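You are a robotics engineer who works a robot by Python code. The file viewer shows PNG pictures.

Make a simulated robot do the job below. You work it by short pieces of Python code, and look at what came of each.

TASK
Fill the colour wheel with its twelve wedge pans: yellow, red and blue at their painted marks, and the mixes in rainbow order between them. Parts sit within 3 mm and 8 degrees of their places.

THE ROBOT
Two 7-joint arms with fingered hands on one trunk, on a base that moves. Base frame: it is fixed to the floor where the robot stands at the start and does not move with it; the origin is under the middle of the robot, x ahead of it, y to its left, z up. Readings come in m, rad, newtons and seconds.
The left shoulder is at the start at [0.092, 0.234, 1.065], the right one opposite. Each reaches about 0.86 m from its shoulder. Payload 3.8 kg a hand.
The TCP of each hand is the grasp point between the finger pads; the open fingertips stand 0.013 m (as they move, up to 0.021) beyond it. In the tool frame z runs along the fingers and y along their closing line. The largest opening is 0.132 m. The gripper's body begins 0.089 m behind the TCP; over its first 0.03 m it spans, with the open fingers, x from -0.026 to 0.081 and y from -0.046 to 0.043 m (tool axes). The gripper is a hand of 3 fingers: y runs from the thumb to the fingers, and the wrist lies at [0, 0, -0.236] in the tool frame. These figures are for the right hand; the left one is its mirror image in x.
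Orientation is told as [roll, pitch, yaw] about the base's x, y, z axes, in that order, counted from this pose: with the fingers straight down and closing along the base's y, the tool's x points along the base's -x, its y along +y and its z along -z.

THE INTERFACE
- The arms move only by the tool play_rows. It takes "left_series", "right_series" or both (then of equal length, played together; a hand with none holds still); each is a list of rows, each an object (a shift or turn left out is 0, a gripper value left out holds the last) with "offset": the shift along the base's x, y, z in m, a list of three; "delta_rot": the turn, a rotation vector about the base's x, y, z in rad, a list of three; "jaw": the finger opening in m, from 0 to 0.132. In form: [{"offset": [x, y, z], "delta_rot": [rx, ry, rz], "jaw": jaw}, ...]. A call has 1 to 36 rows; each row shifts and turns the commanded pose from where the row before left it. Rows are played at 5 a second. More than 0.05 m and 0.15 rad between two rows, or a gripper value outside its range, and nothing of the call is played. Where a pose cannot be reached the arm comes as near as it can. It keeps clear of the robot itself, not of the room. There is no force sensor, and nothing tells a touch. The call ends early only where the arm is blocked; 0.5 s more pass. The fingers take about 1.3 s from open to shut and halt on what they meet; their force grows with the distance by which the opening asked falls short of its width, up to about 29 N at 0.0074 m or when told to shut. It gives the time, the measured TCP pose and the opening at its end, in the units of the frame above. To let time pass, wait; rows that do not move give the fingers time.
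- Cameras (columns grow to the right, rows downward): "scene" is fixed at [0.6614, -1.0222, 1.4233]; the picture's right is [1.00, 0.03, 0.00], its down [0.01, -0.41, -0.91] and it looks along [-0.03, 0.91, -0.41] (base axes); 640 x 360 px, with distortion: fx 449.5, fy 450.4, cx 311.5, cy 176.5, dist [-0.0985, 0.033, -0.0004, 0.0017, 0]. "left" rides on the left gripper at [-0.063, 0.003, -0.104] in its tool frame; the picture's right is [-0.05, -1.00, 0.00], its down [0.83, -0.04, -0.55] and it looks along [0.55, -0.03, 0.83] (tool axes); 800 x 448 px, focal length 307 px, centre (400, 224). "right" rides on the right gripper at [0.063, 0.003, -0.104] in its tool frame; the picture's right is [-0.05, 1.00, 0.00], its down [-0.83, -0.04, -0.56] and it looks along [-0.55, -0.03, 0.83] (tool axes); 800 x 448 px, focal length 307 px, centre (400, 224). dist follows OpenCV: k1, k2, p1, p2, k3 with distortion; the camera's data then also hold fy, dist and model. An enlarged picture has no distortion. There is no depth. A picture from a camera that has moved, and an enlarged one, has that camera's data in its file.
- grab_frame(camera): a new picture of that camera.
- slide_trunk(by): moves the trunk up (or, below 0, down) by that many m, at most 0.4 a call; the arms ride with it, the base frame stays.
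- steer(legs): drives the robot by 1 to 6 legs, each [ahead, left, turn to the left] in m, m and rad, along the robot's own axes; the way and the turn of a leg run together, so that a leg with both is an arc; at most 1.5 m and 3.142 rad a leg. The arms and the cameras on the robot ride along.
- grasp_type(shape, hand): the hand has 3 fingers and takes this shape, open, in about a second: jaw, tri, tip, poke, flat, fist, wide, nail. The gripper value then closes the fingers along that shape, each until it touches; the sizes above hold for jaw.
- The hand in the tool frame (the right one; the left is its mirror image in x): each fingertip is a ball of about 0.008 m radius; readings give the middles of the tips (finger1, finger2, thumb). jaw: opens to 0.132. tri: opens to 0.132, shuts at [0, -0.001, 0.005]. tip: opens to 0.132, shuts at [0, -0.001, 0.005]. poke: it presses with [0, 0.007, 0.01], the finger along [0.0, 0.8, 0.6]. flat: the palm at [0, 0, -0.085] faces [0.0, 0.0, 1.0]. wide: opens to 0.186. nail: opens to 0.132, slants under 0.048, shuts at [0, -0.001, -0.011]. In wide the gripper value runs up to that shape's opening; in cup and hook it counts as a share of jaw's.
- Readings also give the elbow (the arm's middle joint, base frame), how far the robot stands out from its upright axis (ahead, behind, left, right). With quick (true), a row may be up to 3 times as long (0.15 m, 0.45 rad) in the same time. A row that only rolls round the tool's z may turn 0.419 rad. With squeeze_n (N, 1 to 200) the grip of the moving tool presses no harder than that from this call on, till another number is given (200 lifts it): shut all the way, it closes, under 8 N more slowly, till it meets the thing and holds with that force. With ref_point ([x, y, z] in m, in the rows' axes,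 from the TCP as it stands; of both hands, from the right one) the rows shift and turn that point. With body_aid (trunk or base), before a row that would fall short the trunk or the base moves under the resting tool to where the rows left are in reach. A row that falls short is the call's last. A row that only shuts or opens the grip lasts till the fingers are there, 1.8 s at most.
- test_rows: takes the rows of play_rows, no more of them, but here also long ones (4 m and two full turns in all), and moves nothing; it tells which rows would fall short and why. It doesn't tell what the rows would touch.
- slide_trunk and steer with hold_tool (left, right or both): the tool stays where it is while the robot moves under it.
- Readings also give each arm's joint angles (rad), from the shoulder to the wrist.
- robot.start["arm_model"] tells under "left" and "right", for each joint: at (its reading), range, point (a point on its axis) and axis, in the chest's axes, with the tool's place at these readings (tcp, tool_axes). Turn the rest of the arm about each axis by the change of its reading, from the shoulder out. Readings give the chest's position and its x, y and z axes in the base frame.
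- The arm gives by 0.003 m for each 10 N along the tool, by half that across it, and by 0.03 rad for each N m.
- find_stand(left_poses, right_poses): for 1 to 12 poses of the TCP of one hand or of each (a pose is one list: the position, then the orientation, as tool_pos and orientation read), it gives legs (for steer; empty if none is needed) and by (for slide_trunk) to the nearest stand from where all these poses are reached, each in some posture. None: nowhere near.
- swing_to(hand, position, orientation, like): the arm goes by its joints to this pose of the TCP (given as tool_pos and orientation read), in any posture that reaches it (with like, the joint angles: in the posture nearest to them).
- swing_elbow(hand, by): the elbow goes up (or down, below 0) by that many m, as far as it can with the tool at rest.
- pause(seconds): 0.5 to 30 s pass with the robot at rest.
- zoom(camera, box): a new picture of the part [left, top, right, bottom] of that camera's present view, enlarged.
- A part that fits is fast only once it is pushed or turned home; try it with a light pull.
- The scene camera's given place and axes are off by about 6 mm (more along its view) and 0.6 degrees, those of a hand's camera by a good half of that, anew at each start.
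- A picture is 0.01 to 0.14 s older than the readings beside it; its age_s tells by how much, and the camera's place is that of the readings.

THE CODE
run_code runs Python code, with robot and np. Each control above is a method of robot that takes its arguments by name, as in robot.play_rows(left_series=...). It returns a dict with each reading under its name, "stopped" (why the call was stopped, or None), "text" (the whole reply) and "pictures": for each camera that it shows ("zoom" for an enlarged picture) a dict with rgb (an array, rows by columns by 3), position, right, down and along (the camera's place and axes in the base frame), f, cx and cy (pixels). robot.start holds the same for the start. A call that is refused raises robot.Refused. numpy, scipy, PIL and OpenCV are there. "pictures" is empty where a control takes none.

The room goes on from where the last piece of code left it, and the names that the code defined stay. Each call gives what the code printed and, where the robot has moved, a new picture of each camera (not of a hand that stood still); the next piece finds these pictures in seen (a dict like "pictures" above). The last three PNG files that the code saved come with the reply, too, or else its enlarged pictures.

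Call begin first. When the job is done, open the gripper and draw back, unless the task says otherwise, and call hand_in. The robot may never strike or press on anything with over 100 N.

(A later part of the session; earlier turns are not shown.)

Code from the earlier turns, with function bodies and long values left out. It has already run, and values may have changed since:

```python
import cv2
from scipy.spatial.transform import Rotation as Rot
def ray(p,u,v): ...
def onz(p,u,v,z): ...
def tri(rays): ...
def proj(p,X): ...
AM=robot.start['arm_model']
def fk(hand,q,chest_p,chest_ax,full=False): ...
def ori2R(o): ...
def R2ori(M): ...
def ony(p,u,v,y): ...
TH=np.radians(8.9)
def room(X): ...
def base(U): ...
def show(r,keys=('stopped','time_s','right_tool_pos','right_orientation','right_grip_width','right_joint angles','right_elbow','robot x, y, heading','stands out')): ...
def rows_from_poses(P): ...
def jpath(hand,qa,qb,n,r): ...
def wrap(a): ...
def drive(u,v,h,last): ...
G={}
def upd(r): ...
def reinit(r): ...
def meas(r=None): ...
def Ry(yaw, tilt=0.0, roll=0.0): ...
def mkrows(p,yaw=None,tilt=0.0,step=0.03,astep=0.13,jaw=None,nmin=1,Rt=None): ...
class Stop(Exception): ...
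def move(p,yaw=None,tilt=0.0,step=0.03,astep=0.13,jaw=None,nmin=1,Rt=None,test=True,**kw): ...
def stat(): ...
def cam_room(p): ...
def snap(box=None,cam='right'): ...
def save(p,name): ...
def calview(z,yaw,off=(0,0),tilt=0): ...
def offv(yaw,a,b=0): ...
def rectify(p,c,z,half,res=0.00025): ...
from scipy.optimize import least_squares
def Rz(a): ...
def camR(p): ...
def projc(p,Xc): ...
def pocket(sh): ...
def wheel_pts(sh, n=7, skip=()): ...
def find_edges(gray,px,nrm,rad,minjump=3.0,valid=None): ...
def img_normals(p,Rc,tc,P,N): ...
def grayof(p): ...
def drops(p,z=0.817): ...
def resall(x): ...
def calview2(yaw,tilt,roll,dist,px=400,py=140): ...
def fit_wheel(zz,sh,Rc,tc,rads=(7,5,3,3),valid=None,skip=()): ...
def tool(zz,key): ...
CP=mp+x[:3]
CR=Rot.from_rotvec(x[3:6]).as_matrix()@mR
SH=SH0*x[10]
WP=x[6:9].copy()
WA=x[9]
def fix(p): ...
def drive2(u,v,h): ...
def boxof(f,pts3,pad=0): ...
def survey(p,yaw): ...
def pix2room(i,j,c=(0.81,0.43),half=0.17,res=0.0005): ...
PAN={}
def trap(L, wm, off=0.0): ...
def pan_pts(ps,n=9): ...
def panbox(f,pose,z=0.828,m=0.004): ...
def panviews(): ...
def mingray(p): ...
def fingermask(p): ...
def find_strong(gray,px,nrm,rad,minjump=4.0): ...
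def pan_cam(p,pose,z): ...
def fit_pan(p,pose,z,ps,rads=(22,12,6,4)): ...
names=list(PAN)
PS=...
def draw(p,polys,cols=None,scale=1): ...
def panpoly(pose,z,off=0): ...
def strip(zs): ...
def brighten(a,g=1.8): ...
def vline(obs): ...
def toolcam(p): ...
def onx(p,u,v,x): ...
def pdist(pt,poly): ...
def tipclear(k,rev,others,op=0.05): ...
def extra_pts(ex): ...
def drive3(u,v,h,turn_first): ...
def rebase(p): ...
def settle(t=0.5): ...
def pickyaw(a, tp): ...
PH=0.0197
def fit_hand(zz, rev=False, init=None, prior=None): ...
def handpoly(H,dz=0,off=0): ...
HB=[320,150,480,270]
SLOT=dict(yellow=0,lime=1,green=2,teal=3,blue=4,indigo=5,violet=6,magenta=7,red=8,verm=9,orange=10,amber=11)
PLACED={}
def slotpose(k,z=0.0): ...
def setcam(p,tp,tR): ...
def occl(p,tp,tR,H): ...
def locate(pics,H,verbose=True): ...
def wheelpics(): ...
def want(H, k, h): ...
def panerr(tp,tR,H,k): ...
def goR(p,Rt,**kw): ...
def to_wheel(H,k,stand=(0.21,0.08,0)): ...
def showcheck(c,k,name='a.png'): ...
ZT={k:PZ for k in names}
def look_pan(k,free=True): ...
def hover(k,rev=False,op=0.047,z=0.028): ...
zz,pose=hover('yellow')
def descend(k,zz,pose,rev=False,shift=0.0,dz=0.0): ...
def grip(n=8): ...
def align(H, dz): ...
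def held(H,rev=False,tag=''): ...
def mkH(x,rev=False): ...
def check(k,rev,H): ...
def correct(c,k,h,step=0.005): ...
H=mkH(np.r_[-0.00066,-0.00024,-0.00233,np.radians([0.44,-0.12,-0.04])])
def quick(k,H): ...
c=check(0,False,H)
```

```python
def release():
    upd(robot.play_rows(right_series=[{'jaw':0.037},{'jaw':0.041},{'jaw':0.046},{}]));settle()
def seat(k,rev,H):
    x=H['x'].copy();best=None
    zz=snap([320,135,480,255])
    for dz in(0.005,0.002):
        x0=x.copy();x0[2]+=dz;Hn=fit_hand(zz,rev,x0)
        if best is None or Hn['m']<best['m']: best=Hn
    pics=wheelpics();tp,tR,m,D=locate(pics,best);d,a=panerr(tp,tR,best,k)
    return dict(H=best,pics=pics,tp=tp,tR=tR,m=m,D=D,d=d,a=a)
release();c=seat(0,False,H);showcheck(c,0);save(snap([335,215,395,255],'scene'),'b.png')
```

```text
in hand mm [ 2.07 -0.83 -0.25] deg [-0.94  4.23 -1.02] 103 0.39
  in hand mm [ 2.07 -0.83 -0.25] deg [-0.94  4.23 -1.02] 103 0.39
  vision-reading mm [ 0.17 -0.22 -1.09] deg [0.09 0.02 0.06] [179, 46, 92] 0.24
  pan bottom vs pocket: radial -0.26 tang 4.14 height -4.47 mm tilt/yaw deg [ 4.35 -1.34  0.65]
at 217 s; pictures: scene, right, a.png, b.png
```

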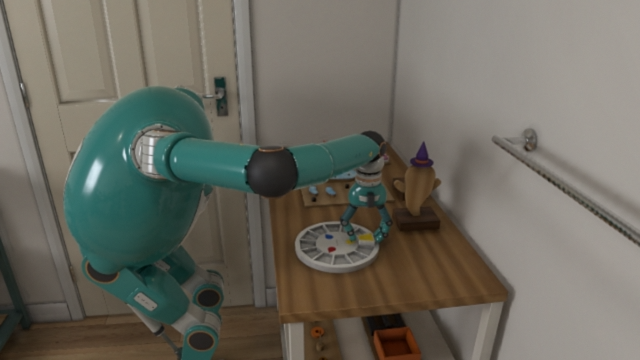

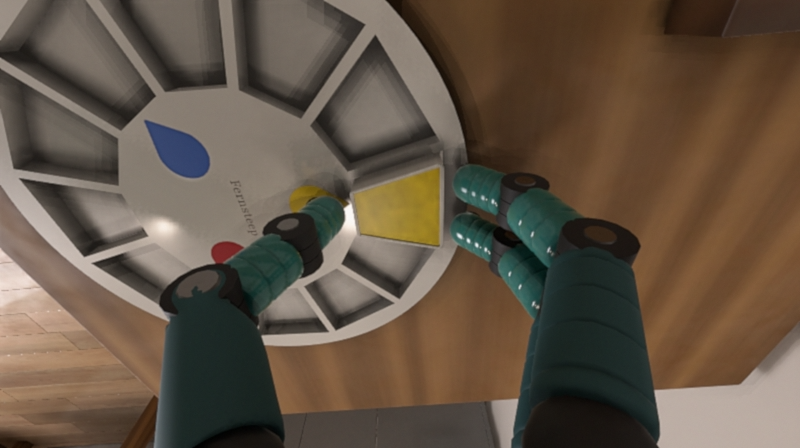

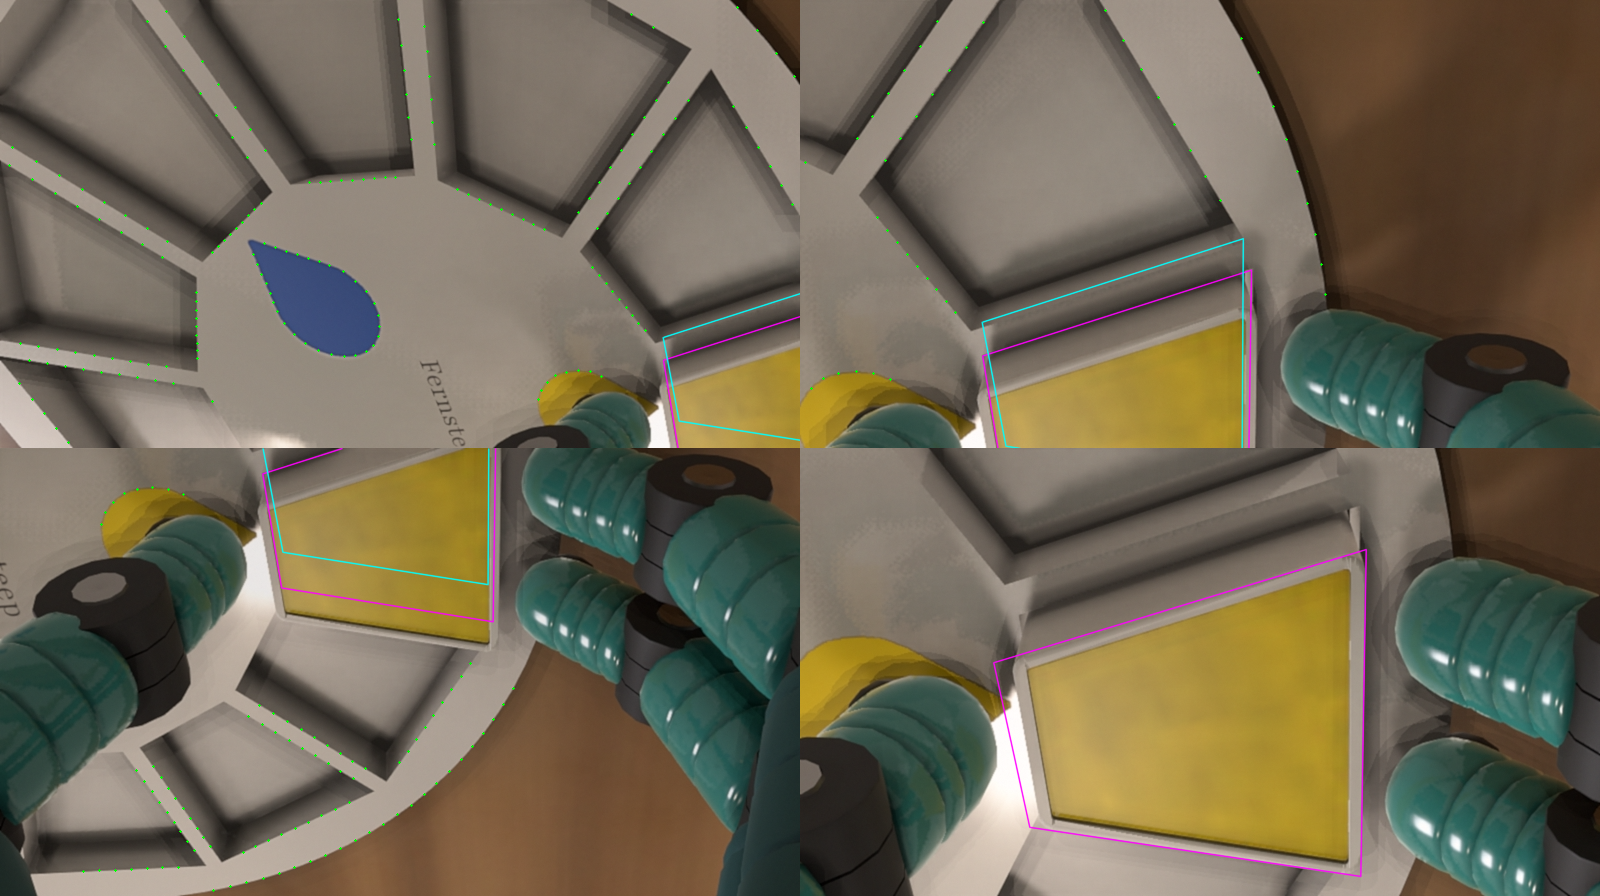

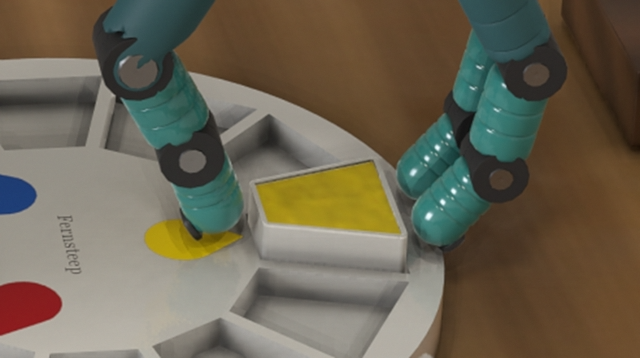

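```python
def fit_hand(zz,rev=False,init=None,inner=False,verbose=True):
    p=toolcam(zz);g=mingray(p);P,N,E=pan_pts(PS,15)
    x=np.zeros(6) if init is None else np.array(init);xi=x.copy()
    def cam(x): h=mkH(x,rev);return CR.T@h['R'],CR.T@(x[:3]-CP)
    for rad in(22,12,6,4,3):
        Rc,tc=cam(x);a,n=img_normals(p,Rc,tc,P,N);e,ok=find_strong(g,a,n,rad)
        if rad>8 or inner: ok&=E>=4
        w=(3.0 if rad>8 else 0.05)
        def res(y):
            Rc,tc=cam(y);d=y-xi;return np.r_[((projc(p,P[ok]@Rc.T+tc)-e[ok])*n[ok]).sum(1),w*d[2]/0.002,w*d[3]/0.03,w*d[4]/0.03]
        s=least_squares(res,x,loss='cauchy' if rad<8 else 'soft_l1',f_scale=max(0.4,rad/6),x_scale=[.001]*3+[.02]*3);x=s.x
    m=np.median(np.abs(s.fun[:-3]))
    if verbose: print('  in hand mm',(x[:3]*1000).round(2),'deg',np.degrees(x[3:]).round(2),ok.sum(),round(m,2))
    return dict(mkH(x,rev),m=m,p=p,n=ok.sum())
def seat(k,rev,H,depth=0.010):
    pics=wheelpics();tp,tR,m,D=locate(pics,H);sp=slotpose(k)
    t=tR.T@(np.array([sp[0],sp[1],WP[2]+PH-depth])-tp);Rp=tR.T@Rz(sp[2])
    x0=np.r_[t,Rot.from_matrix(Rp@mkH(np.zeros(6),rev)['R'].T).as_rotvec()]
    Hn=fit_hand(snap([320,135,480,255]),rev,x0,inner=True);d,a=panerr(tp,tR,Hn,k)
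    return dict(H=Hn,pics=pics,tp=tp,tR=tR,m=m,D=D,d=d,a=a)
c=seat(0,False,H)
q=setcam(c['H']['p'],c['tp'],c['tR'])
save(draw(q,[handpoly(c['H'])@c['tR'].T+c['tp'],handpoly(c['H'],0,PS[2])@c['tR'].T+c['tp'],pocket(SH)@Rz(WA).T+WP],[(255,0,255),(255,0,255),(0,255,255)],2),'a.png')
```

```text
vision-reading mm [ 0.17 -0.22 -1.08] deg [0.1  0.02 0.06] [179, 46, 89] 0.23
  in hand mm [ 2.02 -0.75 -0.14] deg [-0.31  3.96 -0.99] 59 0.36
  pan bottom vs pocket: radial -0.39 tang 4.00 height -4.58 mm tilt/yaw deg [ 4.08 -0.71  0.63]
at 217 s; pictures: a.png
```

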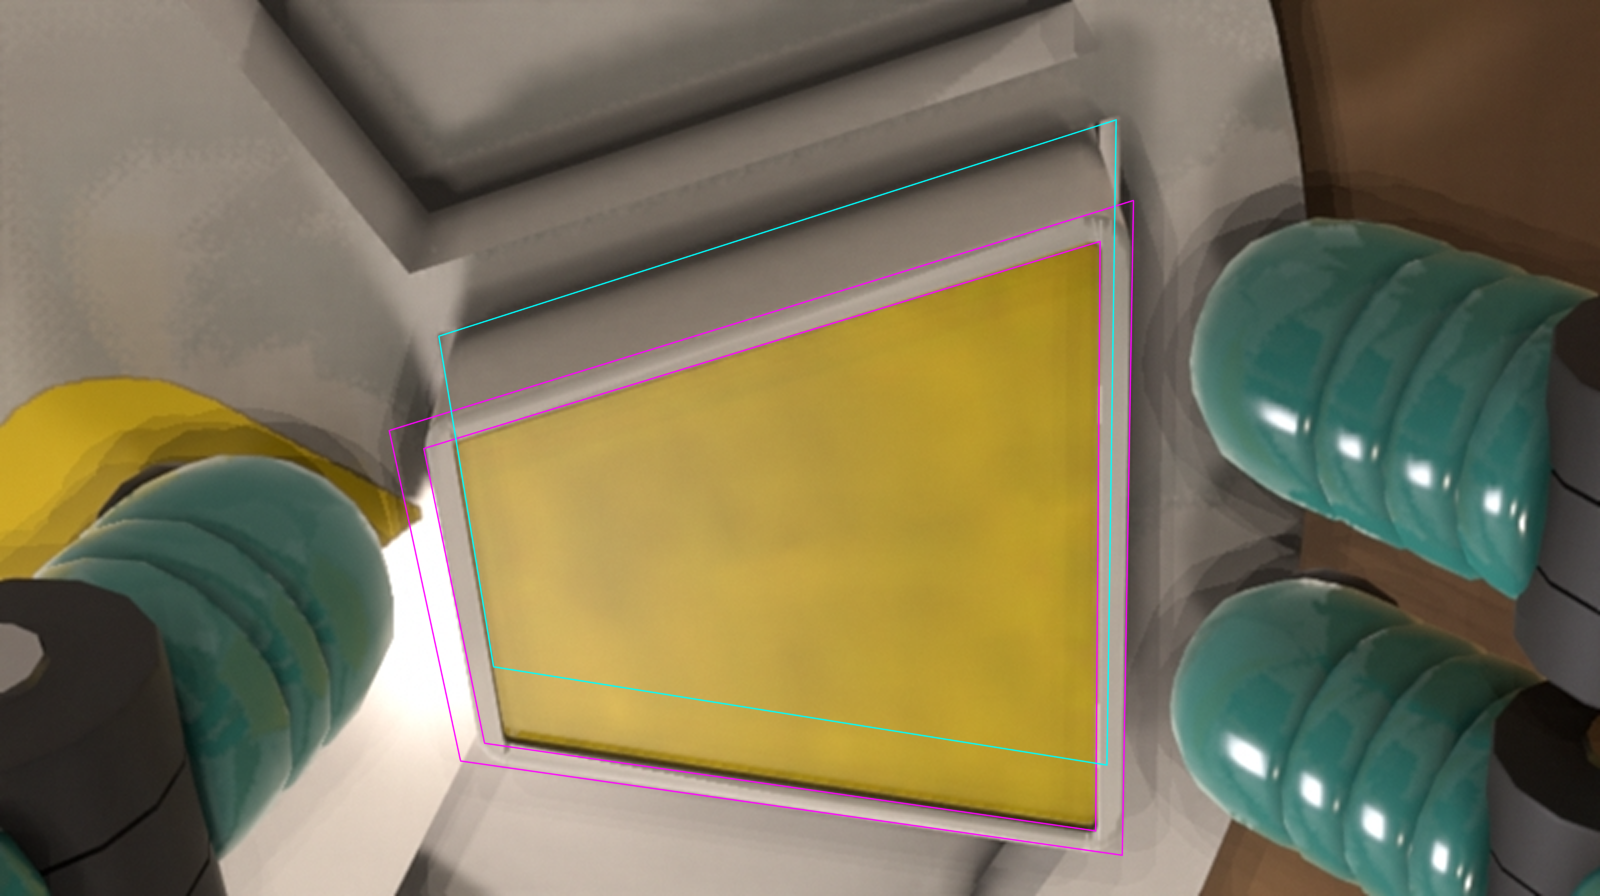

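```python
def satgray(p):
    a=cv2.GaussianBlur(p['rgb'].astype(np.float32),(0,0),1.0);return 200*(a.min(2)+8)/(a.max(2)+8)
def fit_hand(zz,rev=False,init=None,inner=False,verbose=True):
    p=toolcam(zz);g=mingray(p);gs=satgray(p);P,N,E=pan_pts(PS,15)
    x=np.zeros(6) if init is None else np.array(init);xi=x.copy()
    def cam(x): h=mkH(x,rev);return CR.T@h['R'],CR.T@(x[:3]-CP)
    for rad in(22,12,7,4,3):
        Rc,tc=cam(x);a,n=img_normals(p,Rc,tc,P,N);e,ok=find_strong(gs if rad>8 else g,a,n,rad)
        if rad>8 or inner: ok&=E>=4
        w=(3.0 if rad>8 else 0.05)
        def res(y):
            Rc,tc=cam(y);d=y-xi;return np.r_[((projc(p,P[ok]@Rc.T+tc)-e[ok])*n[ok]).sum(1),w*d[2]/0.002,w*d[3]/0.03,w*d[4]/0.03]
        s=least_squares(res,x,loss='cauchy' if rad<8 else 'soft_l1',f_scale=max(0.4,rad/6),x_scale=[.001]*3+[.02]*3);x=s.x
    m=np.median(np.abs(s.fun[:-3]))
    if verbose: print('  in hand mm',(x[:3]*1000).round(2),'deg',np.degrees(x[3:]).round(2),ok.sum(),round(m,2))
    return dict(mkH(x,rev),m=m,p=p,n=ok.sum())
def showseat(c,k,name='a.png'):
    q=setcam(c['H']['p'],c['tp'],c['tR'])
    save(draw(q,[handpoly(c['H'])@c['tR'].T+c['tp'],pocket(SH)@Rz(WA+k*np.pi/6).T+WP],[(255,0,255),(0,255,255)]),name)
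c=seat(0,False,H);showseat(c,0)
```

```text
vision-reading mm [ 0.17 -0.22 -1.08] deg [0.1  0.02 0.06] [179, 46, 89] 0.23
  in hand mm [-0.34 -0.22  4.02] deg [ 0.48 -0.27 -0.54] 60 0.08
  pan bottom vs pocket: radial -0.12 tang 0.19 height -8.79 mm tilt/yaw deg [-0.13  0.09  0.16]
at 217 s; pictures: a.png
```

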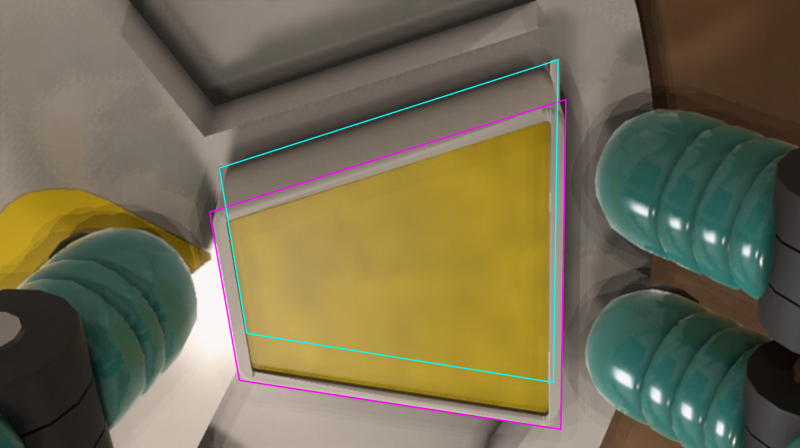

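```python
PLACED['yellow']=0
move(G['p']+[0,0,0.03],Rt=G['R'],step=0.008)
def best_offset(k,rev=False,op=0.046,dz=-0.0023,pose=None):
    pose=PAN[k] if pose is None else pose
    a=pose[2]+(np.pi if rev else 0);ax=np.array([np.cos(a),np.sin(a)]);la=np.array([-ax[1],ax[0]])
    others=[o for o in names if o!=k and o not in PLACED and np.linalg.norm(PAN[o][:2]-pose[:2])<0.1]
    best=None
    for s in np.arange(-0.002,0.00201,0.0005):
      for l in(0,-0.001,0.001,-0.002,0.002):
        c=pose[:2]+ax*s+la*l;cl=9
        for sg,lat,r0 in[(1,0.012,0.008),(1,-0.012,0.008),(-1,0,0.009)]:
            for t in np.linspace(0,0.8,5):
                xy=c+sg*ax*(op/2+r0+0.012*t)+la*lat;z=ZT[k]+dz-0.005+0.019*t
                for o in others:
                    d=max(pdist(xy,panpoly(PAN[o],0)),0);cl=min(cl,np.hypot(d,max(0,z-ZT[o])*1000)-8.5)
        own=(op-PS[0])*500-abs(s)*1000
        sc=min(cl,own)-0.2*abs(l)*1000
        if best is None or sc>best[0]+1e-6: best=(round(sc,2),s,l,round(cl,2),round(own,2))
    return best
for k in names:
    if k not in PLACED: print(k,best_offset(k))
def to_pans(stand):
    move([G['p'][0],G['p'][1],0.90],step=0.02);move([0.66,-0.16,0.90],pickyaw(-0.9,None),jaw=0.046)
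    drive3(*stand,True)
to_pans((0.21,0.13,55));stat()
zz,pose=hover('red',op=0.046);stat();print(best_offset('red',pose=pose))
save(draw(zz,[panpoly(pose,zz['pz'])]),'a.png')
```

```text
amber (np.float64(3.53), np.float64(0.0), 0, 9, np.float64(3.53))
magenta (np.float64(3.53), np.float64(0.0), 0, 9, np.float64(3.53))
orange (np.float64(2.83), np.float64(0.0005), 0.001, np.float64(3.2), np.float64(3.03))
red (np.float64(2.28), np.float64(-0.001), 0.001, np.float64(2.48), np.float64(2.53))
teal (np.float64(3.53), np.float64(0.0), 0, 9, np.float64(3.53))
verm (np.float64(3.53), np.float64(0.0), 0, np.float64(7.1), np.float64(3.53))
green (np.float64(3.53), np.float64(0.0), 0, 9, np.float64(3.53))
blue (np.float64(3.53), np.float64(0.0), 0, np.float64(5.12), np.float64(3.53))
indigo (np.float64(3.53), np.float64(0.0), 0, np.float64(5.8), np.float64(3.53))
violet (np.float64(3.53), np.float64(0.0), 0, 9, np.float64(3.53))
lime (np.float64(-1.59), np.float64(0.002), -0.002, np.float64(-1.19), np.float64(1.53))
t 224.7 tcp [0.6708 0.372  0.9013] cmd [0.6708 0.372  0.9013] ori [-0.003   0.001   0.0717] yaw 0.0717 w 0.0458 q [2.023, 1.468, -1.309, 2.035, 1.81, -1.56, 0.361] elb [0.7721 0.0901 1.1338]
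Traceback (most recent call last):
  File "code48", line 26, in <module>
    zz,pose=hover('red',op=0.046);stat();print(best_offset('red',pose=pose))
            ~~~~~^^^^^^^^^^^^^^^^
  File "code37", line 17, in hover
    move([min(pose[0],0.9),min(pose[1],0.45),0.92],yaw,jaw=op)
    ~~~~^^^^^^^^^^^^^^^^^^^^^^^^^^^^^^^^^^^^^^^^^^^^^^^^^^^^^^
  File "code12", line 31, in move
    if not t.startswith('every row is in reach'): raise Stop(t)
                                                  ^^^^^^^^^^^^^
Stop: right hand would fall short: row 23, 24, 25, 26, 27 (row 23: joint 7 at its end (1 is at the shoulder); short by 0.004 m and 0.087 rad; another posture of the arm reaches the last pose; with body_aid the robot looks for a place from which the rows are in reach)
right fingertips at the last pose, as now bent (base frame): [[0.802, 0.519, 0.915], [0.781, 0.507, 0.915], [0.758, 0.566, 0.916]]
at 225 s; pictures: scene, right, left
```

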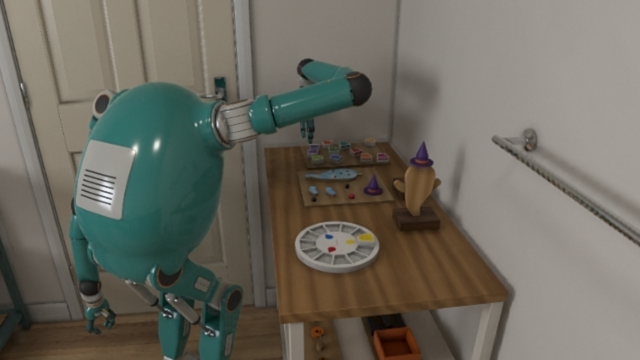

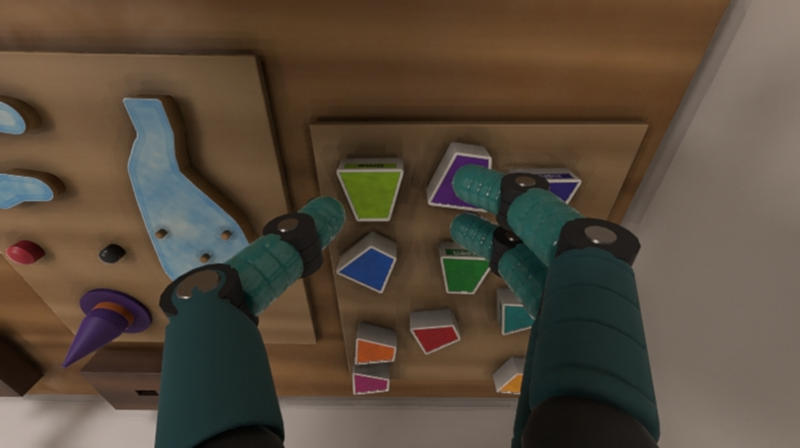

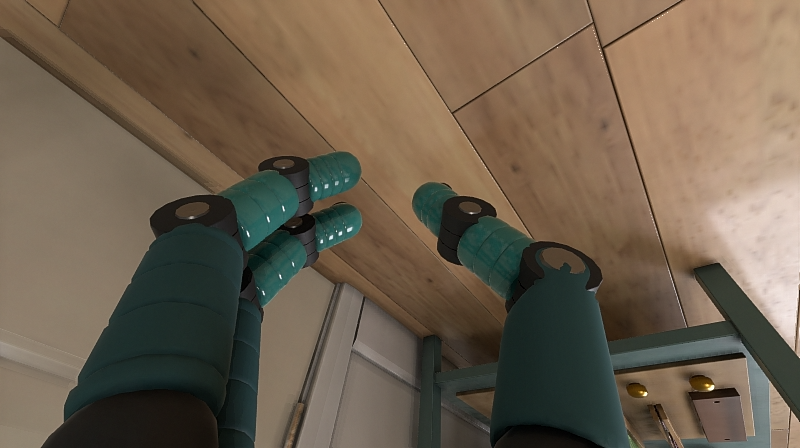

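```python
def shoulder(r=None):
    r=r or G['r'];return room(np.array(r['chest position'])+np.array(r['chest axes']).T@np.array(AM['right']['point'][1]))
def q7off(xy,sh=None):
    sh=shoulder() if sh is None else sh
    d=np.array(xy[:2])-sh[:2];D=min(np.linalg.norm(d),0.615)
    return np.arctan2(d[1],d[0])+np.arccos((D*D+0.299**2-0.324**2)/(2*D*0.299))-np.radians(84)
def pickyaw(a,xy):
    q7=G['r']['right_joint angles'][6];off=0 if xy is None else q7off(xy)-q7off(G['p'])
    c=[a+2*np.pi*n for n in(-2,-1,0,1,2)];y=min(c,key=lambda y:abs(q7+off-(y-G['yaw'])))
    if xy is not None: print('  q7 predicted %.2f'%(q7+off-(y-G['yaw'])))
    return y
print(q7off(G['p']),G['r']['right_joint angles'][6]+G['yaw'])
def hover(k,rev=False,op=0.046,z=0.028):
    pose=PAN[k];yaw=pickyaw(pose[2]-np.pi/2+(np.pi if rev else 0),pose)
    move([min(pose[0],0.9),min(pose[1],0.44),0.90],yaw,jaw=op)
    move([pose[0],pose[1],ZT[k]+z],yaw,step=0.015);settle()
    zz,pose,m=look_pan(k);return zz,pose
zz,pose=hover('red');stat();print(best_offset('red',pose=pose))
save(draw(zz,[panpoly(pose,zz['pz'])]),'a.png')
```

```text
0.4710524163284018 0.43266569657250475
  q7 predicted 2.55
red pose [0.8496 0.4097] -66.62 z 0.8287 d [ 0.04 -1.39 -0.07] 70 0.09 | tool [0.8493 0.4102 0.8544] [   0.32    0.23 -156.62]
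t 231.0 tcp [0.8491 0.4107 0.8548] cmd [0.8496 0.411  0.8557] ori [ 0.005   0.005  -2.7333] yaw -2.7324 w 0.0458 q [1.972, 1.353, -1.48, 1.356, 1.765, -1.477, 2.567] elb [0.7733 0.1224 1.1142]
(np.float64(1.53), np.float64(-0.002), 0, np.float64(1.54), np.float64(1.53))
at 231 s; pictures: scene, right, a.png
```

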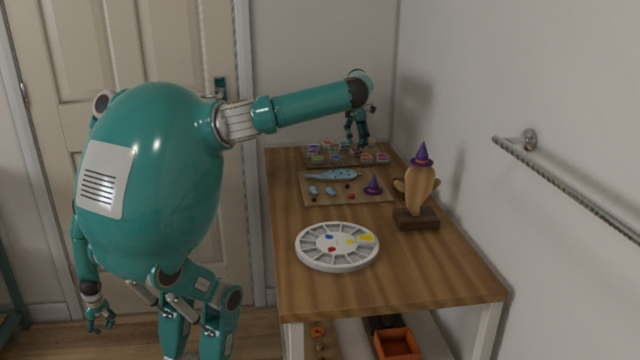

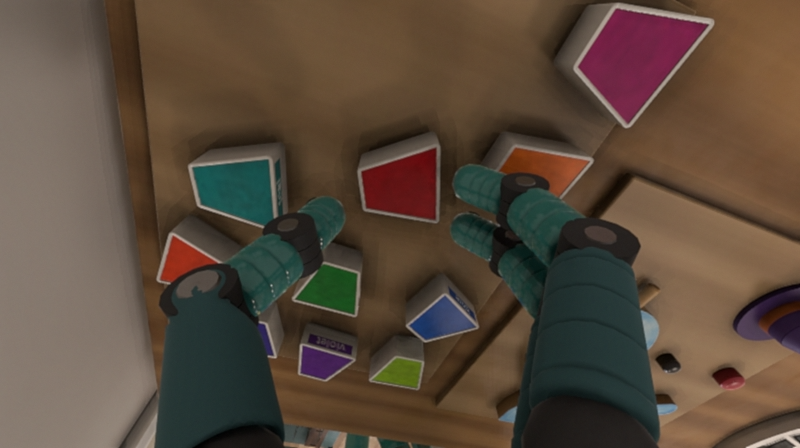

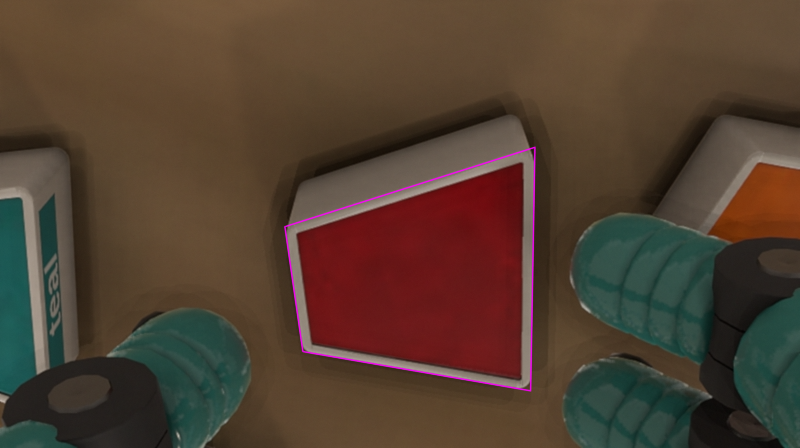

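```python
GZ=-0.002
def servo(H,s,l,ztop,rev=False,step=0.006,lat=True):
    # bring the pan's top middle to tool (l,-s,ztop); the hand stays upright
    tgt=np.array([l,-s,ztop]);d=G['R']@(H['t']-tgt)
    if not lat: d[:2]=0
    yaw=G['yaw']-(H['x'][5] if lat and abs(H['x'][5])>0.006 else 0)
    move(G['p']+d,yaw,step=step);settle()
    return fit_hand(snap(HB),rev,np.r_[tgt,0,0,0])
def grasp(k,zz,pose,rev=False,off=None,gz=None):
    gz=GZ if gz is None else gz
    _,s,l,cl,own=best_offset(k,rev) if off is None else off
    l=-l   # tool x is opposite to the lateral axis used above, and the pan is opposite to the shift
    l=-l*(-1) if False else l
    rebase(zz);a=pose[2]+(np.pi if rev else 0);yaw=G['yaw']+wrap(a-np.pi/2-G['yaw'])
    ax=np.array([np.cos(a),np.sin(a)]);la=np.array([-ax[1],ax[0]])
    move(np.r_[pose[:2]+s*ax-l*la,zz['pz']+0.016],yaw,step=0.008);settle()
    H=fit_hand(snap(HB),rev,[l,-s,0.016,0,0,0])
    if H['m']>0.4 or np.abs(H['t']-[l,-s,0.016]).max()>0.003: raise Stop('unexpected pan pose')
    H=servo(H,s,l,gz,rev)
    if abs(H['t'][2]-gz)>0.0007: H=servo(H,s,l,gz,rev,lat=False)
    if H['m']>0.4 or abs(H['t'][2]-gz)>0.0012 or np.abs(H['x'][3:]).max()>0.03: raise Stop('unexpected pan pose')
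    G['pre']=H
    grip(8);move(G['p']+[0,0,0.004],step=0.002);H=fit_hand(snap(HB),rev,H['x'])
    move([G['p'][0],G['p'][1],0.866],step=0.01);H=held(H,rev,'up')
    return H
print(Ry(0.0)[:,0],'tool x at yaw 0; la for a=90deg is',[-1,0])
H=grasp('red',zz,pose)
save(np.vstack([G['pre']['p']['rgb'],draw(H['p'],[handpoly(H)])]),'a.png')
```

```text
[-1.  0.  0.] tool x at yaw 0; la for a=90deg is [-1, 0]
  in hand mm [-1.4  -0.18 16.5 ] deg [ 0.14 -0.03  0.02] 117 0.07
  in hand mm [-0.98  1.04 -1.93] deg [0.15 0.02 0.04] 118 0.15
  grip 0.0349 [[0.0118, 0.0253, 0.005], [-0.0117, 0.0249, 0.0042], [-0.0008, -0.0268, 0.0045]] None
  in hand mm [-1.   -1.1  -1.91] deg [0.1  1.27 0.55] 106 0.11
up w 0.0349   in hand mm [-1.04 -1.1  -1.86] deg [0.1  1.26 0.56] 103 0.1
at 238 s; pictures: scene, right, a.png
```

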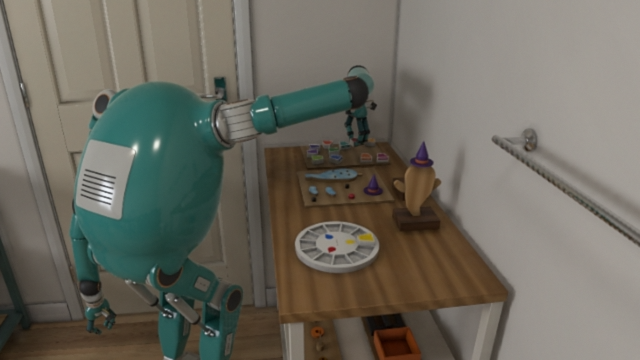

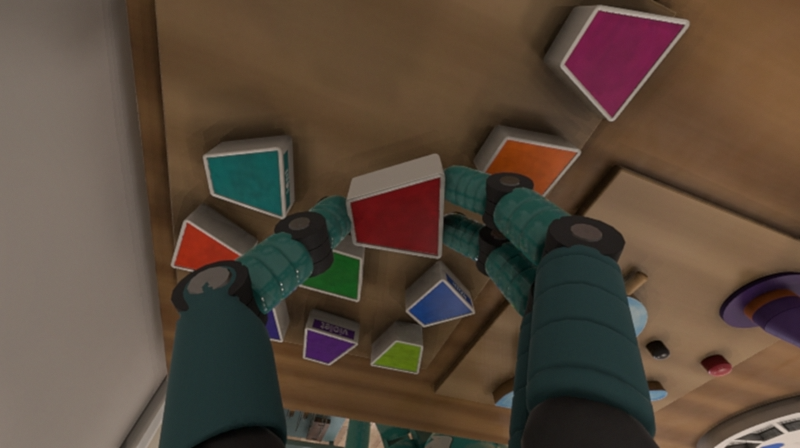

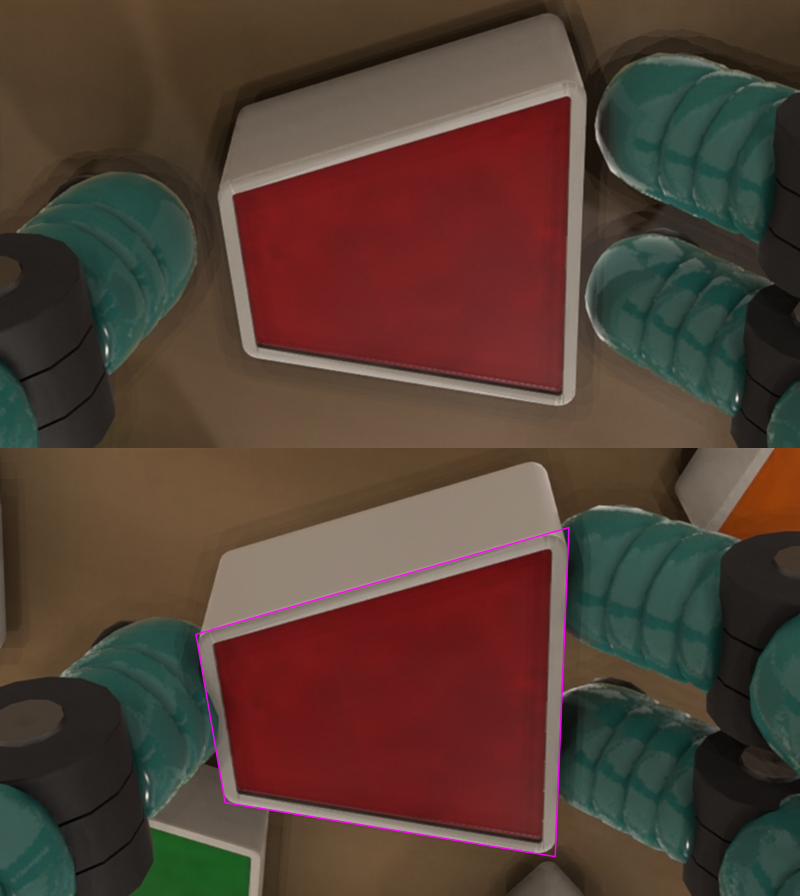

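```python
def carry(H,k,stand=(0.14,0.12,0),rev=False):
    r=G['r'];c=room(r['robot x, y, heading'][:2]+[0]);h=r['robot x, y, heading'][2]-TH
    t=c+Rz(h)@[0.50,-0.25,0];t[1]=min(t[1],0.43)
    q7=r['right_joint angles'][6];y=G['yaw']
    if abs(q7)>2.0: y=y+(q7-np.sign(q7)*2.0)
    move([t[0],t[1],0.866],y,step=0.02,astep=0.1);Hn=held(H,rev,'carry')
    drive3(*stand,False)
    if G['r']['right_grip_width']<0.028: raise Stop('lost')
    p,Rt=want(H,k,0.013);y=pickyaw(R2ori(Rt)[2],p)
    move([p[0],p[1],0.866],y,step=0.02,astep=0.11)
    if G['r']['right_grip_width']<0.028: raise Stop('lost')
    move(p,y,Rt=Rt,step=0.008);settle();stat()
def check(k,rev,H,verbose=True):
    Hn=fit_hand(snap(HB),rev,H['x'],inner=True,verbose=False);dx=Hn['x']-H['x']
    slip=np.abs(dx[:2]).max()>0.00045 or abs(dx[2])>0.0007 or np.abs(dx[3:]).max()>0.014
    Hu=Hn if slip else dict(H,p=Hn['p'])
    if slip: print('  IN-HAND POSE CHANGED',(dx[:3]*1000).round(2),np.degrees(dx[3:]).round(2),round(Hn['m'],2))
    pics=wheelpics();tp,tR,m,D=locate(pics,Hu,verbose);d,a=panerr(tp,tR,Hu,k)
    if m>0.45: raise Stop('poor wheel fit')
    return dict(H=Hu,pics=pics,tp=tp,tR=tR,m=m,D=D,d=d,a=a,slip=slip,dx=dx)
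def nudge(c,k,h,gain=1.0,rot=True):
    sp=slotpose(k);d=c['d'].copy();d[:2]*=gain;d[2]-=h
    a=c['a']*(np.abs(c['a'])>[0.012,0.012,0.007])*gain if rot else np.zeros(3)
    dR=Rot.from_rotvec(-Rz(sp[2])@a).as_matrix();H=c['H'];arm=c['tR']@(H['t']-H['R']@[0,0,PH])
    goR(G['p']-Rz(sp[2])@d+arm-dR@arm,dR@G['R'],step=0.004);settle(0.5)
def fine(k,H,rev=False):
    c=check(k,rev,H);nudge(c,k,0.0022)
    for i in range(7):
        c=check(k,rev,H,False);d=c['d']
        if np.abs(d[:2]).max()<0.00035 and abs(c['a'][2])<0.01 and np.abs(c['a'][:2]).max()<0.016: return c
        nudge(c,k,0.002 if abs(d[2]-0.002)>0.0008 else d[2],gain=0.65)
    return check(k,rev,H,False)
carry(H,8);c=fine(8,H);showcheck(c,8)
```

```text
carry w 0.0347   in hand mm [-0.88 -1.09 -1.86] deg [0.35 0.45 0.71] 99 0.08
  q7 predicted 2.74
t 246.6 tcp [ 0.639  -0.2448  0.8437] cmd [ 0.6383 -0.2419  0.8464] ori [ 0.004  -0.02    2.5867] yaw -3.6976 w 0.0347 q [1.901, 1.635, -1.445, 1.808, 1.77, -1.421, 2.733] elb [ 0.3876 -0.3921  1.1248]
  IN-HAND POSE CHANGED [0.22 0.15 0.33] [ 0.24 -1.18  0.13] 0.08
  vision-reading mm [-0.41  0.5   0.2 ] deg [ 0.07  0.01 -0.02] [202, 76, 96] 0.24
  pan bottom vs pocket: radial 2.13 tang 0.88 height 11.50 mm tilt/yaw deg [-1.06  0.14 -0.11]
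  IN-HAND POSE CHANGED [0.22 0.14 0.32] [ 0.24 -1.19  0.13] 0.08
  pan bottom vs pocket: radial -0.30 tang 0.19 height 3.04 mm tilt/yaw deg [-0.1   0.62 -0.09]
at 248 s; pictures: scene, right, left, a.png
```

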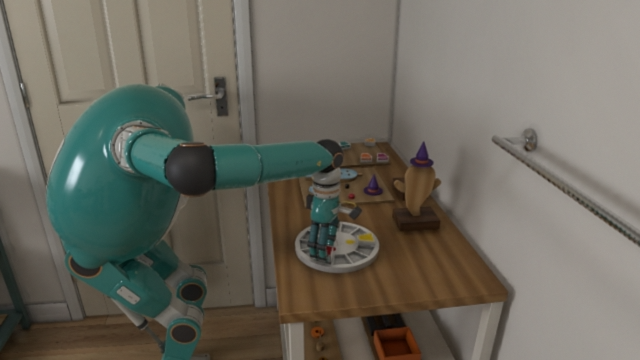

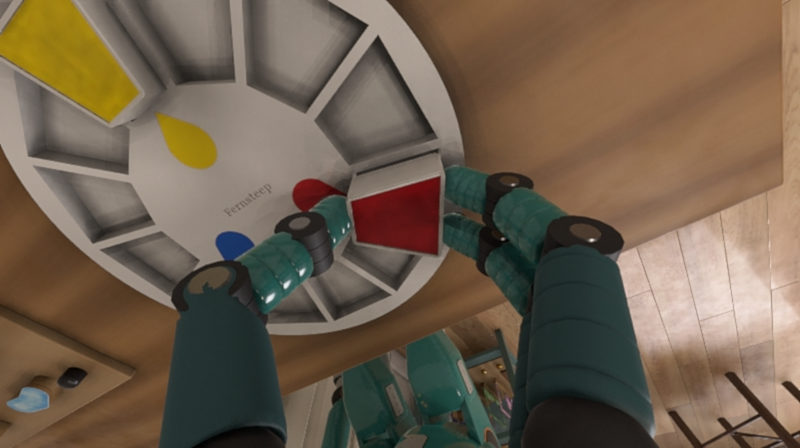

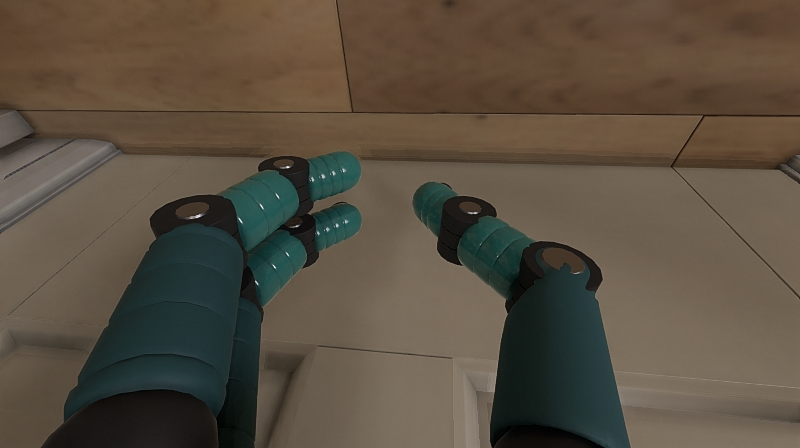

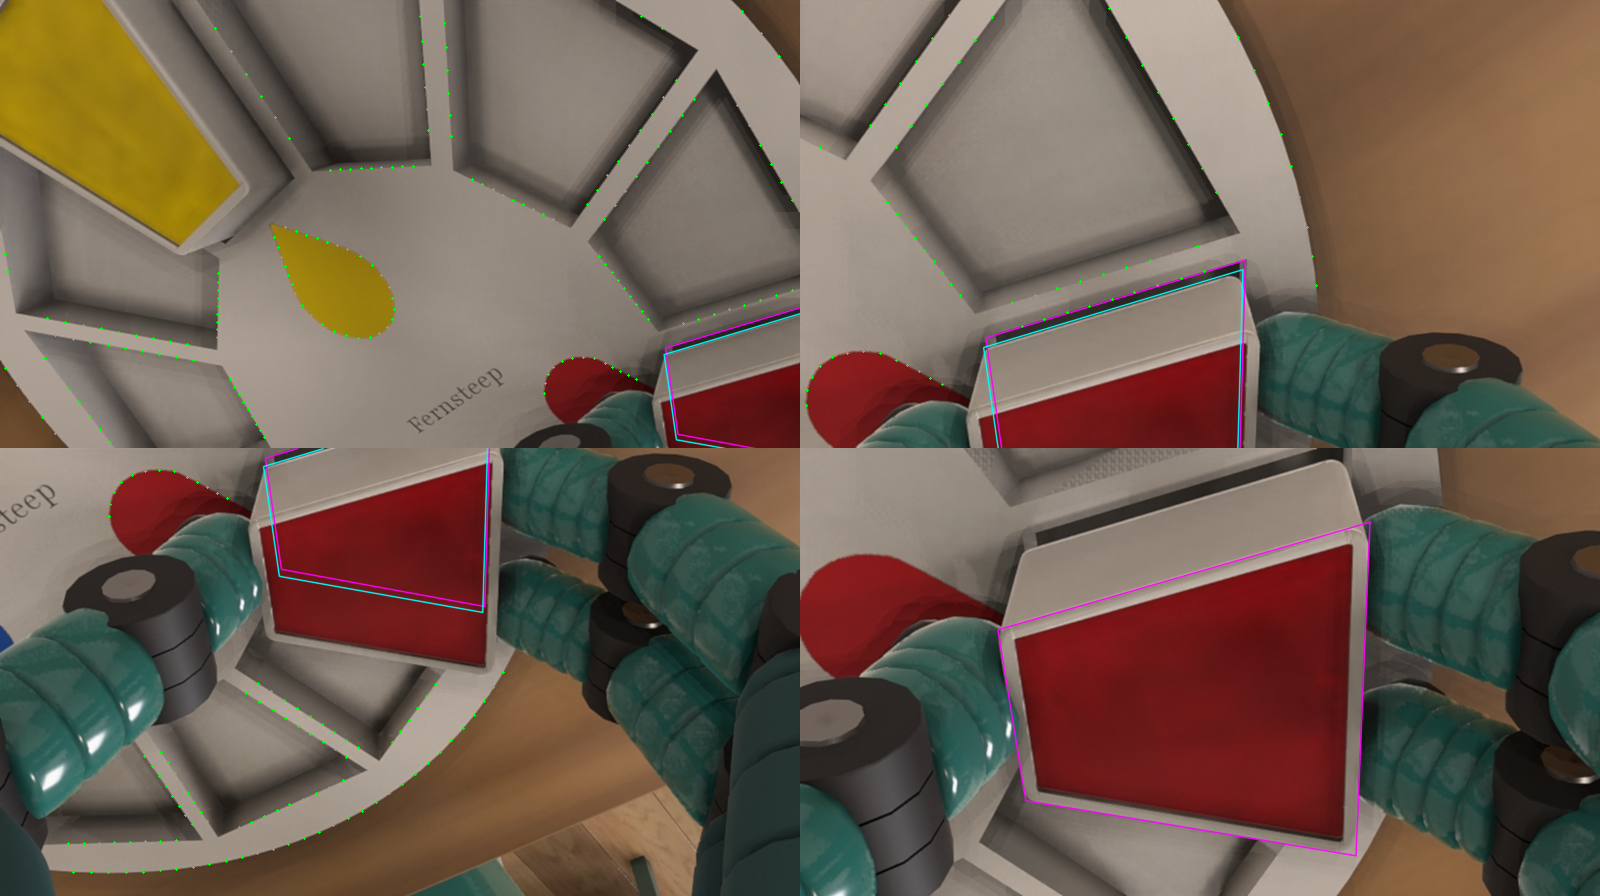

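```python
def check(k,rev,H,verbose=True):
    Hn=fit_hand(snap(HB),rev,H['x'],inner=True,verbose=False);dx=Hn['x']-H['x']
    if Hn['m']>0.35 or Hn['n']<40: raise Stop('poor pan fit %.2f'%Hn['m'])
    slip=np.abs(dx[:2]).max()>0.00045 or abs(dx[2])>0.0007 or np.abs(dx[3:]).max()>0.014
    if slip: print('  IN-HAND POSE CHANGED',(dx[:3]*1000).round(2),np.degrees(dx[3:]).round(2),round(Hn['m'],2))
    pics=wheelpics();tp,tR,m,D=locate(pics,Hn,verbose);d,a=panerr(tp,tR,Hn,k)
    if m>0.45: raise Stop('poor wheel fit')
    return dict(H=Hn,pics=pics,tp=tp,tR=tR,m=m,D=D,d=d,a=a,slip=slip,dx=dx)
def fine(k,H,rev=False):
    c=check(k,rev,H);nudge(c,k,0.0022)
    for i in range(7):
        c=check(k,rev,c['H'],False);d=c['d']
        if np.abs(d[:2]).max()<0.00035 and abs(c['a'][2])<0.01 and np.abs(c['a'][:2]).max()<0.016: return c
        nudge(c,k,0.002 if abs(d[2]-0.002)>0.0008 else d[2],gain=0.65)
    return check(k,rev,c['H'],False)
def insert(c,k,rev=False):
    depth=min(0.0052+c['H']['t'][2],0.0045)     # keeps the nails about 1 mm off the wheel
    move(G['p']+[0,0,-c['d'][2]-0.0008],Rt=G['R'],step=0.0012);settle();c=check(k,rev,c['H'],False)
    if c['slip']: return c,False
    move(G['p']+[0,0,-c['d'][2]-depth],Rt=G['R'],step=0.001);settle();c=check(k,rev,c['H'],False)
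    return c,(not c['slip'] and c['d'][2]<-0.0018 and np.abs(c['d'][:2]).max()<0.0008)
def finish(name,c,rev=False):
    k=SLOT[name];c,ok=insert(c,k,rev)
    if not ok: showcheck(c,k);print('NOT RELEASED');return c,False
    release();c=seat(k,rev,c['H'],0.0088);showseat(c,k,'b.png')
    ok=c['d'][2]<-0.0078 and np.abs(c['a'][:2]).max()<0.025
    print('SEATED' if ok else 'NOT SEATED',name)
    PLACED[name]=k;move(G['p']+[0,0,0.03],Rt=G['R'],step=0.008);return c,ok
c,ok=finish('red',c)
```

```text
pan bottom vs pocket: radial -0.25 tang 0.27 height -0.98 mm tilt/yaw deg [-0.11  0.63 -0.09]
  pan bottom vs pocket: radial -0.11 tang 0.05 height -3.41 mm tilt/yaw deg [-0.18  0.73 -0.12]
  vision-reading mm [-0.44 -0.12 -0.09] deg [ 0.06 -0.04  0.01] [156, 55, 92] 0.25
  in hand mm [-1.11 -1.21  4.5 ] deg [-0.18 -0.4   0.63] 60 0.08
  pan bottom vs pocket: radial -0.24 tang -0.43 height -9.29 mm tilt/yaw deg [-0.57  0.1  -0.02]
SEATED red
at 254 s; pictures: scene, right, b.png
```

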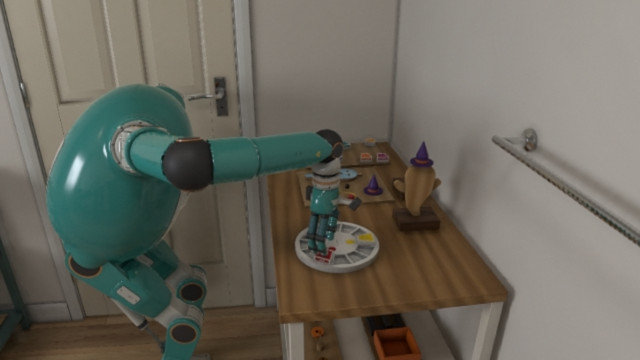

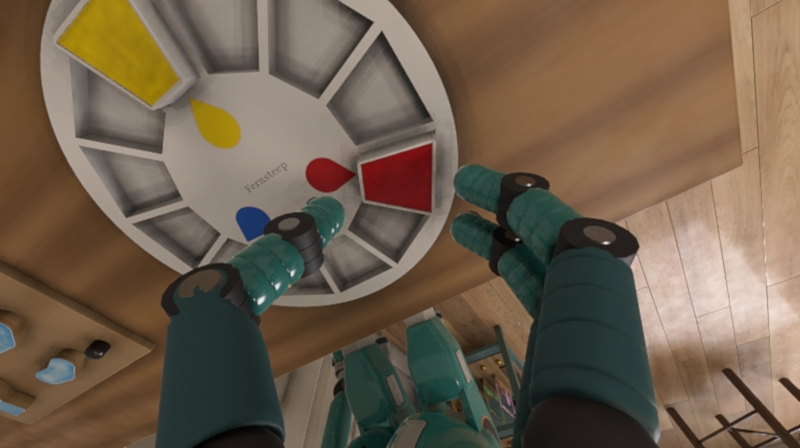

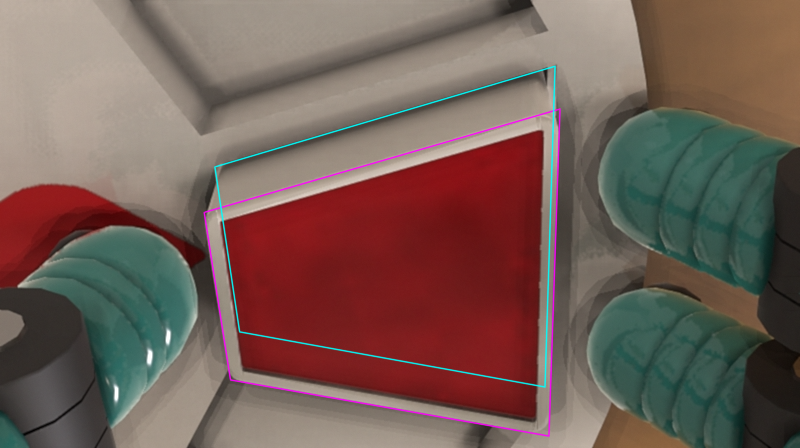

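```python
def to_pans(stand):
    y=pickyaw(-0.9,None);move([G['p'][0],G['p'][1],0.89],step=0.02);move([0.64,-0.16,0.90],y,jaw=0.046)
    drive3(*stand,True)
def fetch(name,stand=(0.21,0.13,55),rev=False,drive=True):
    if drive: to_pans(stand)
    zz,pose=hover(name,rev)
    if np.linalg.norm(pose[:2]-PAN[name][:2])>0.004: raise Stop('pan not where expected')
    H=grasp(name,zz,pose,rev);save(np.vstack([G['pre']['p']['rgb'],draw(H['p'],[handpoly(H)])]),'a.png');return H
def deliver(name,H,stand=(0.14,0.12,0)):
    k=SLOT[name];carry(H,k,stand);c=fine(k,H)
    if np.abs(c['d'][:2]).max()>0.0006: showcheck(c,k);print('NOT ALIGNED');return c,False
    return finish(name,c)
H=fetch('blue');c,ok=deliver('blue',H)
```

```text
q7 predicted 2.25
blue pose [0.7641 0.3525] -32.23 z 0.8279 d [-0.25  0.42  0.03] 68 0.13 | tool [0.7639 0.3535 0.8545] [   0.1    -0.06 -122.24]
  in hand mm [-0.18 -0.01 15.95] deg [ 0.22 -0.21  0.03] 117 0.08
  in hand mm [-0.14 -0.12 -1.3 ] deg [-0.04 -0.56 -0.01] 117 0.08
  in hand mm [-0.14 -0.17 -2.28] deg [-0.04 -0.56 -0.01] 117 0.08
  grip 0.0343 [[0.0122, 0.0248, 0.005], [-0.0114, 0.0249, 0.0053], [0.0002, -0.0273, 0.0052]] None
  in hand mm [-0.12 -0.75 -2.71] deg [ 0.18 -0.29  0.37] 114 0.09
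up w 0.0343   in hand mm [-0.13 -0.74 -2.7 ] deg [ 0.25 -0.29  0.37] 102 0.08
carry w 0.0344   in hand mm [-0.1  -0.74 -2.72] deg [ 0.27 -0.26  0.38] 101 0.07
  q7 predicted -1.08
t 288.9 tcp [ 0.6416 -0.114   0.8452] cmd [ 0.6428 -0.1155  0.8456] ori [ 0.     -0.001   0.4857] yaw 0.4879 w 0.0344 q [1.848, 1.346, -1.264, 1.902, 1.67, -1.511, -1.063] elb [ 0.4579 -0.3499  1.0989]
  IN-HAND POSE CHANGED [0.34 0.13 0.15] [-0.46  1.84 -0.26] 0.13
  vision-reading mm [ 0.68 -0.13  1.08] deg [-0.1   0.07  0.06] [196, 67, 91] 0.22
  pan bottom vs pocket: radial 1.45 tang 0.51 height 13.10 mm tilt/yaw deg [ 1.62 -0.21  0.21]
  pan bottom vs pocket: radial 0.41 tang 0.41 height 3.27 mm tilt/yaw deg [ 0.43 -0.6   0.13]
  pan bottom vs pocket: radial 0.00 tang -0.06 height 1.82 mm tilt/yaw deg [ 0.43 -0.59  0.14]
  pan bottom vs pocket: radial -0.21 tang -0.06 height -1.20 mm tilt/yaw deg [ 0.43 -0.58  0.13]
  pan bottom vs pocket: radial 0.54 tang -0.24 height -2.61 mm tilt/yaw deg [ 0.97 -0.58  0.16]
  vision-reading mm [ 0.23 -0.29 -0.03] deg [-0.06 -0.01 -0.06] [148, 43, 99] 0.22
  in hand mm [ 0.76 -1.13  4.1 ] deg [0.11 2.67 0.01] 60 0.14
  pan bottom vs pocket: radial -0.03 tang 0.09 height -9.21 mm tilt/yaw deg [ 1.55 -0.27  0.25]
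NOT SEATED blue
at 297 s; pictures: scene, right, left, a.png, b.png
```

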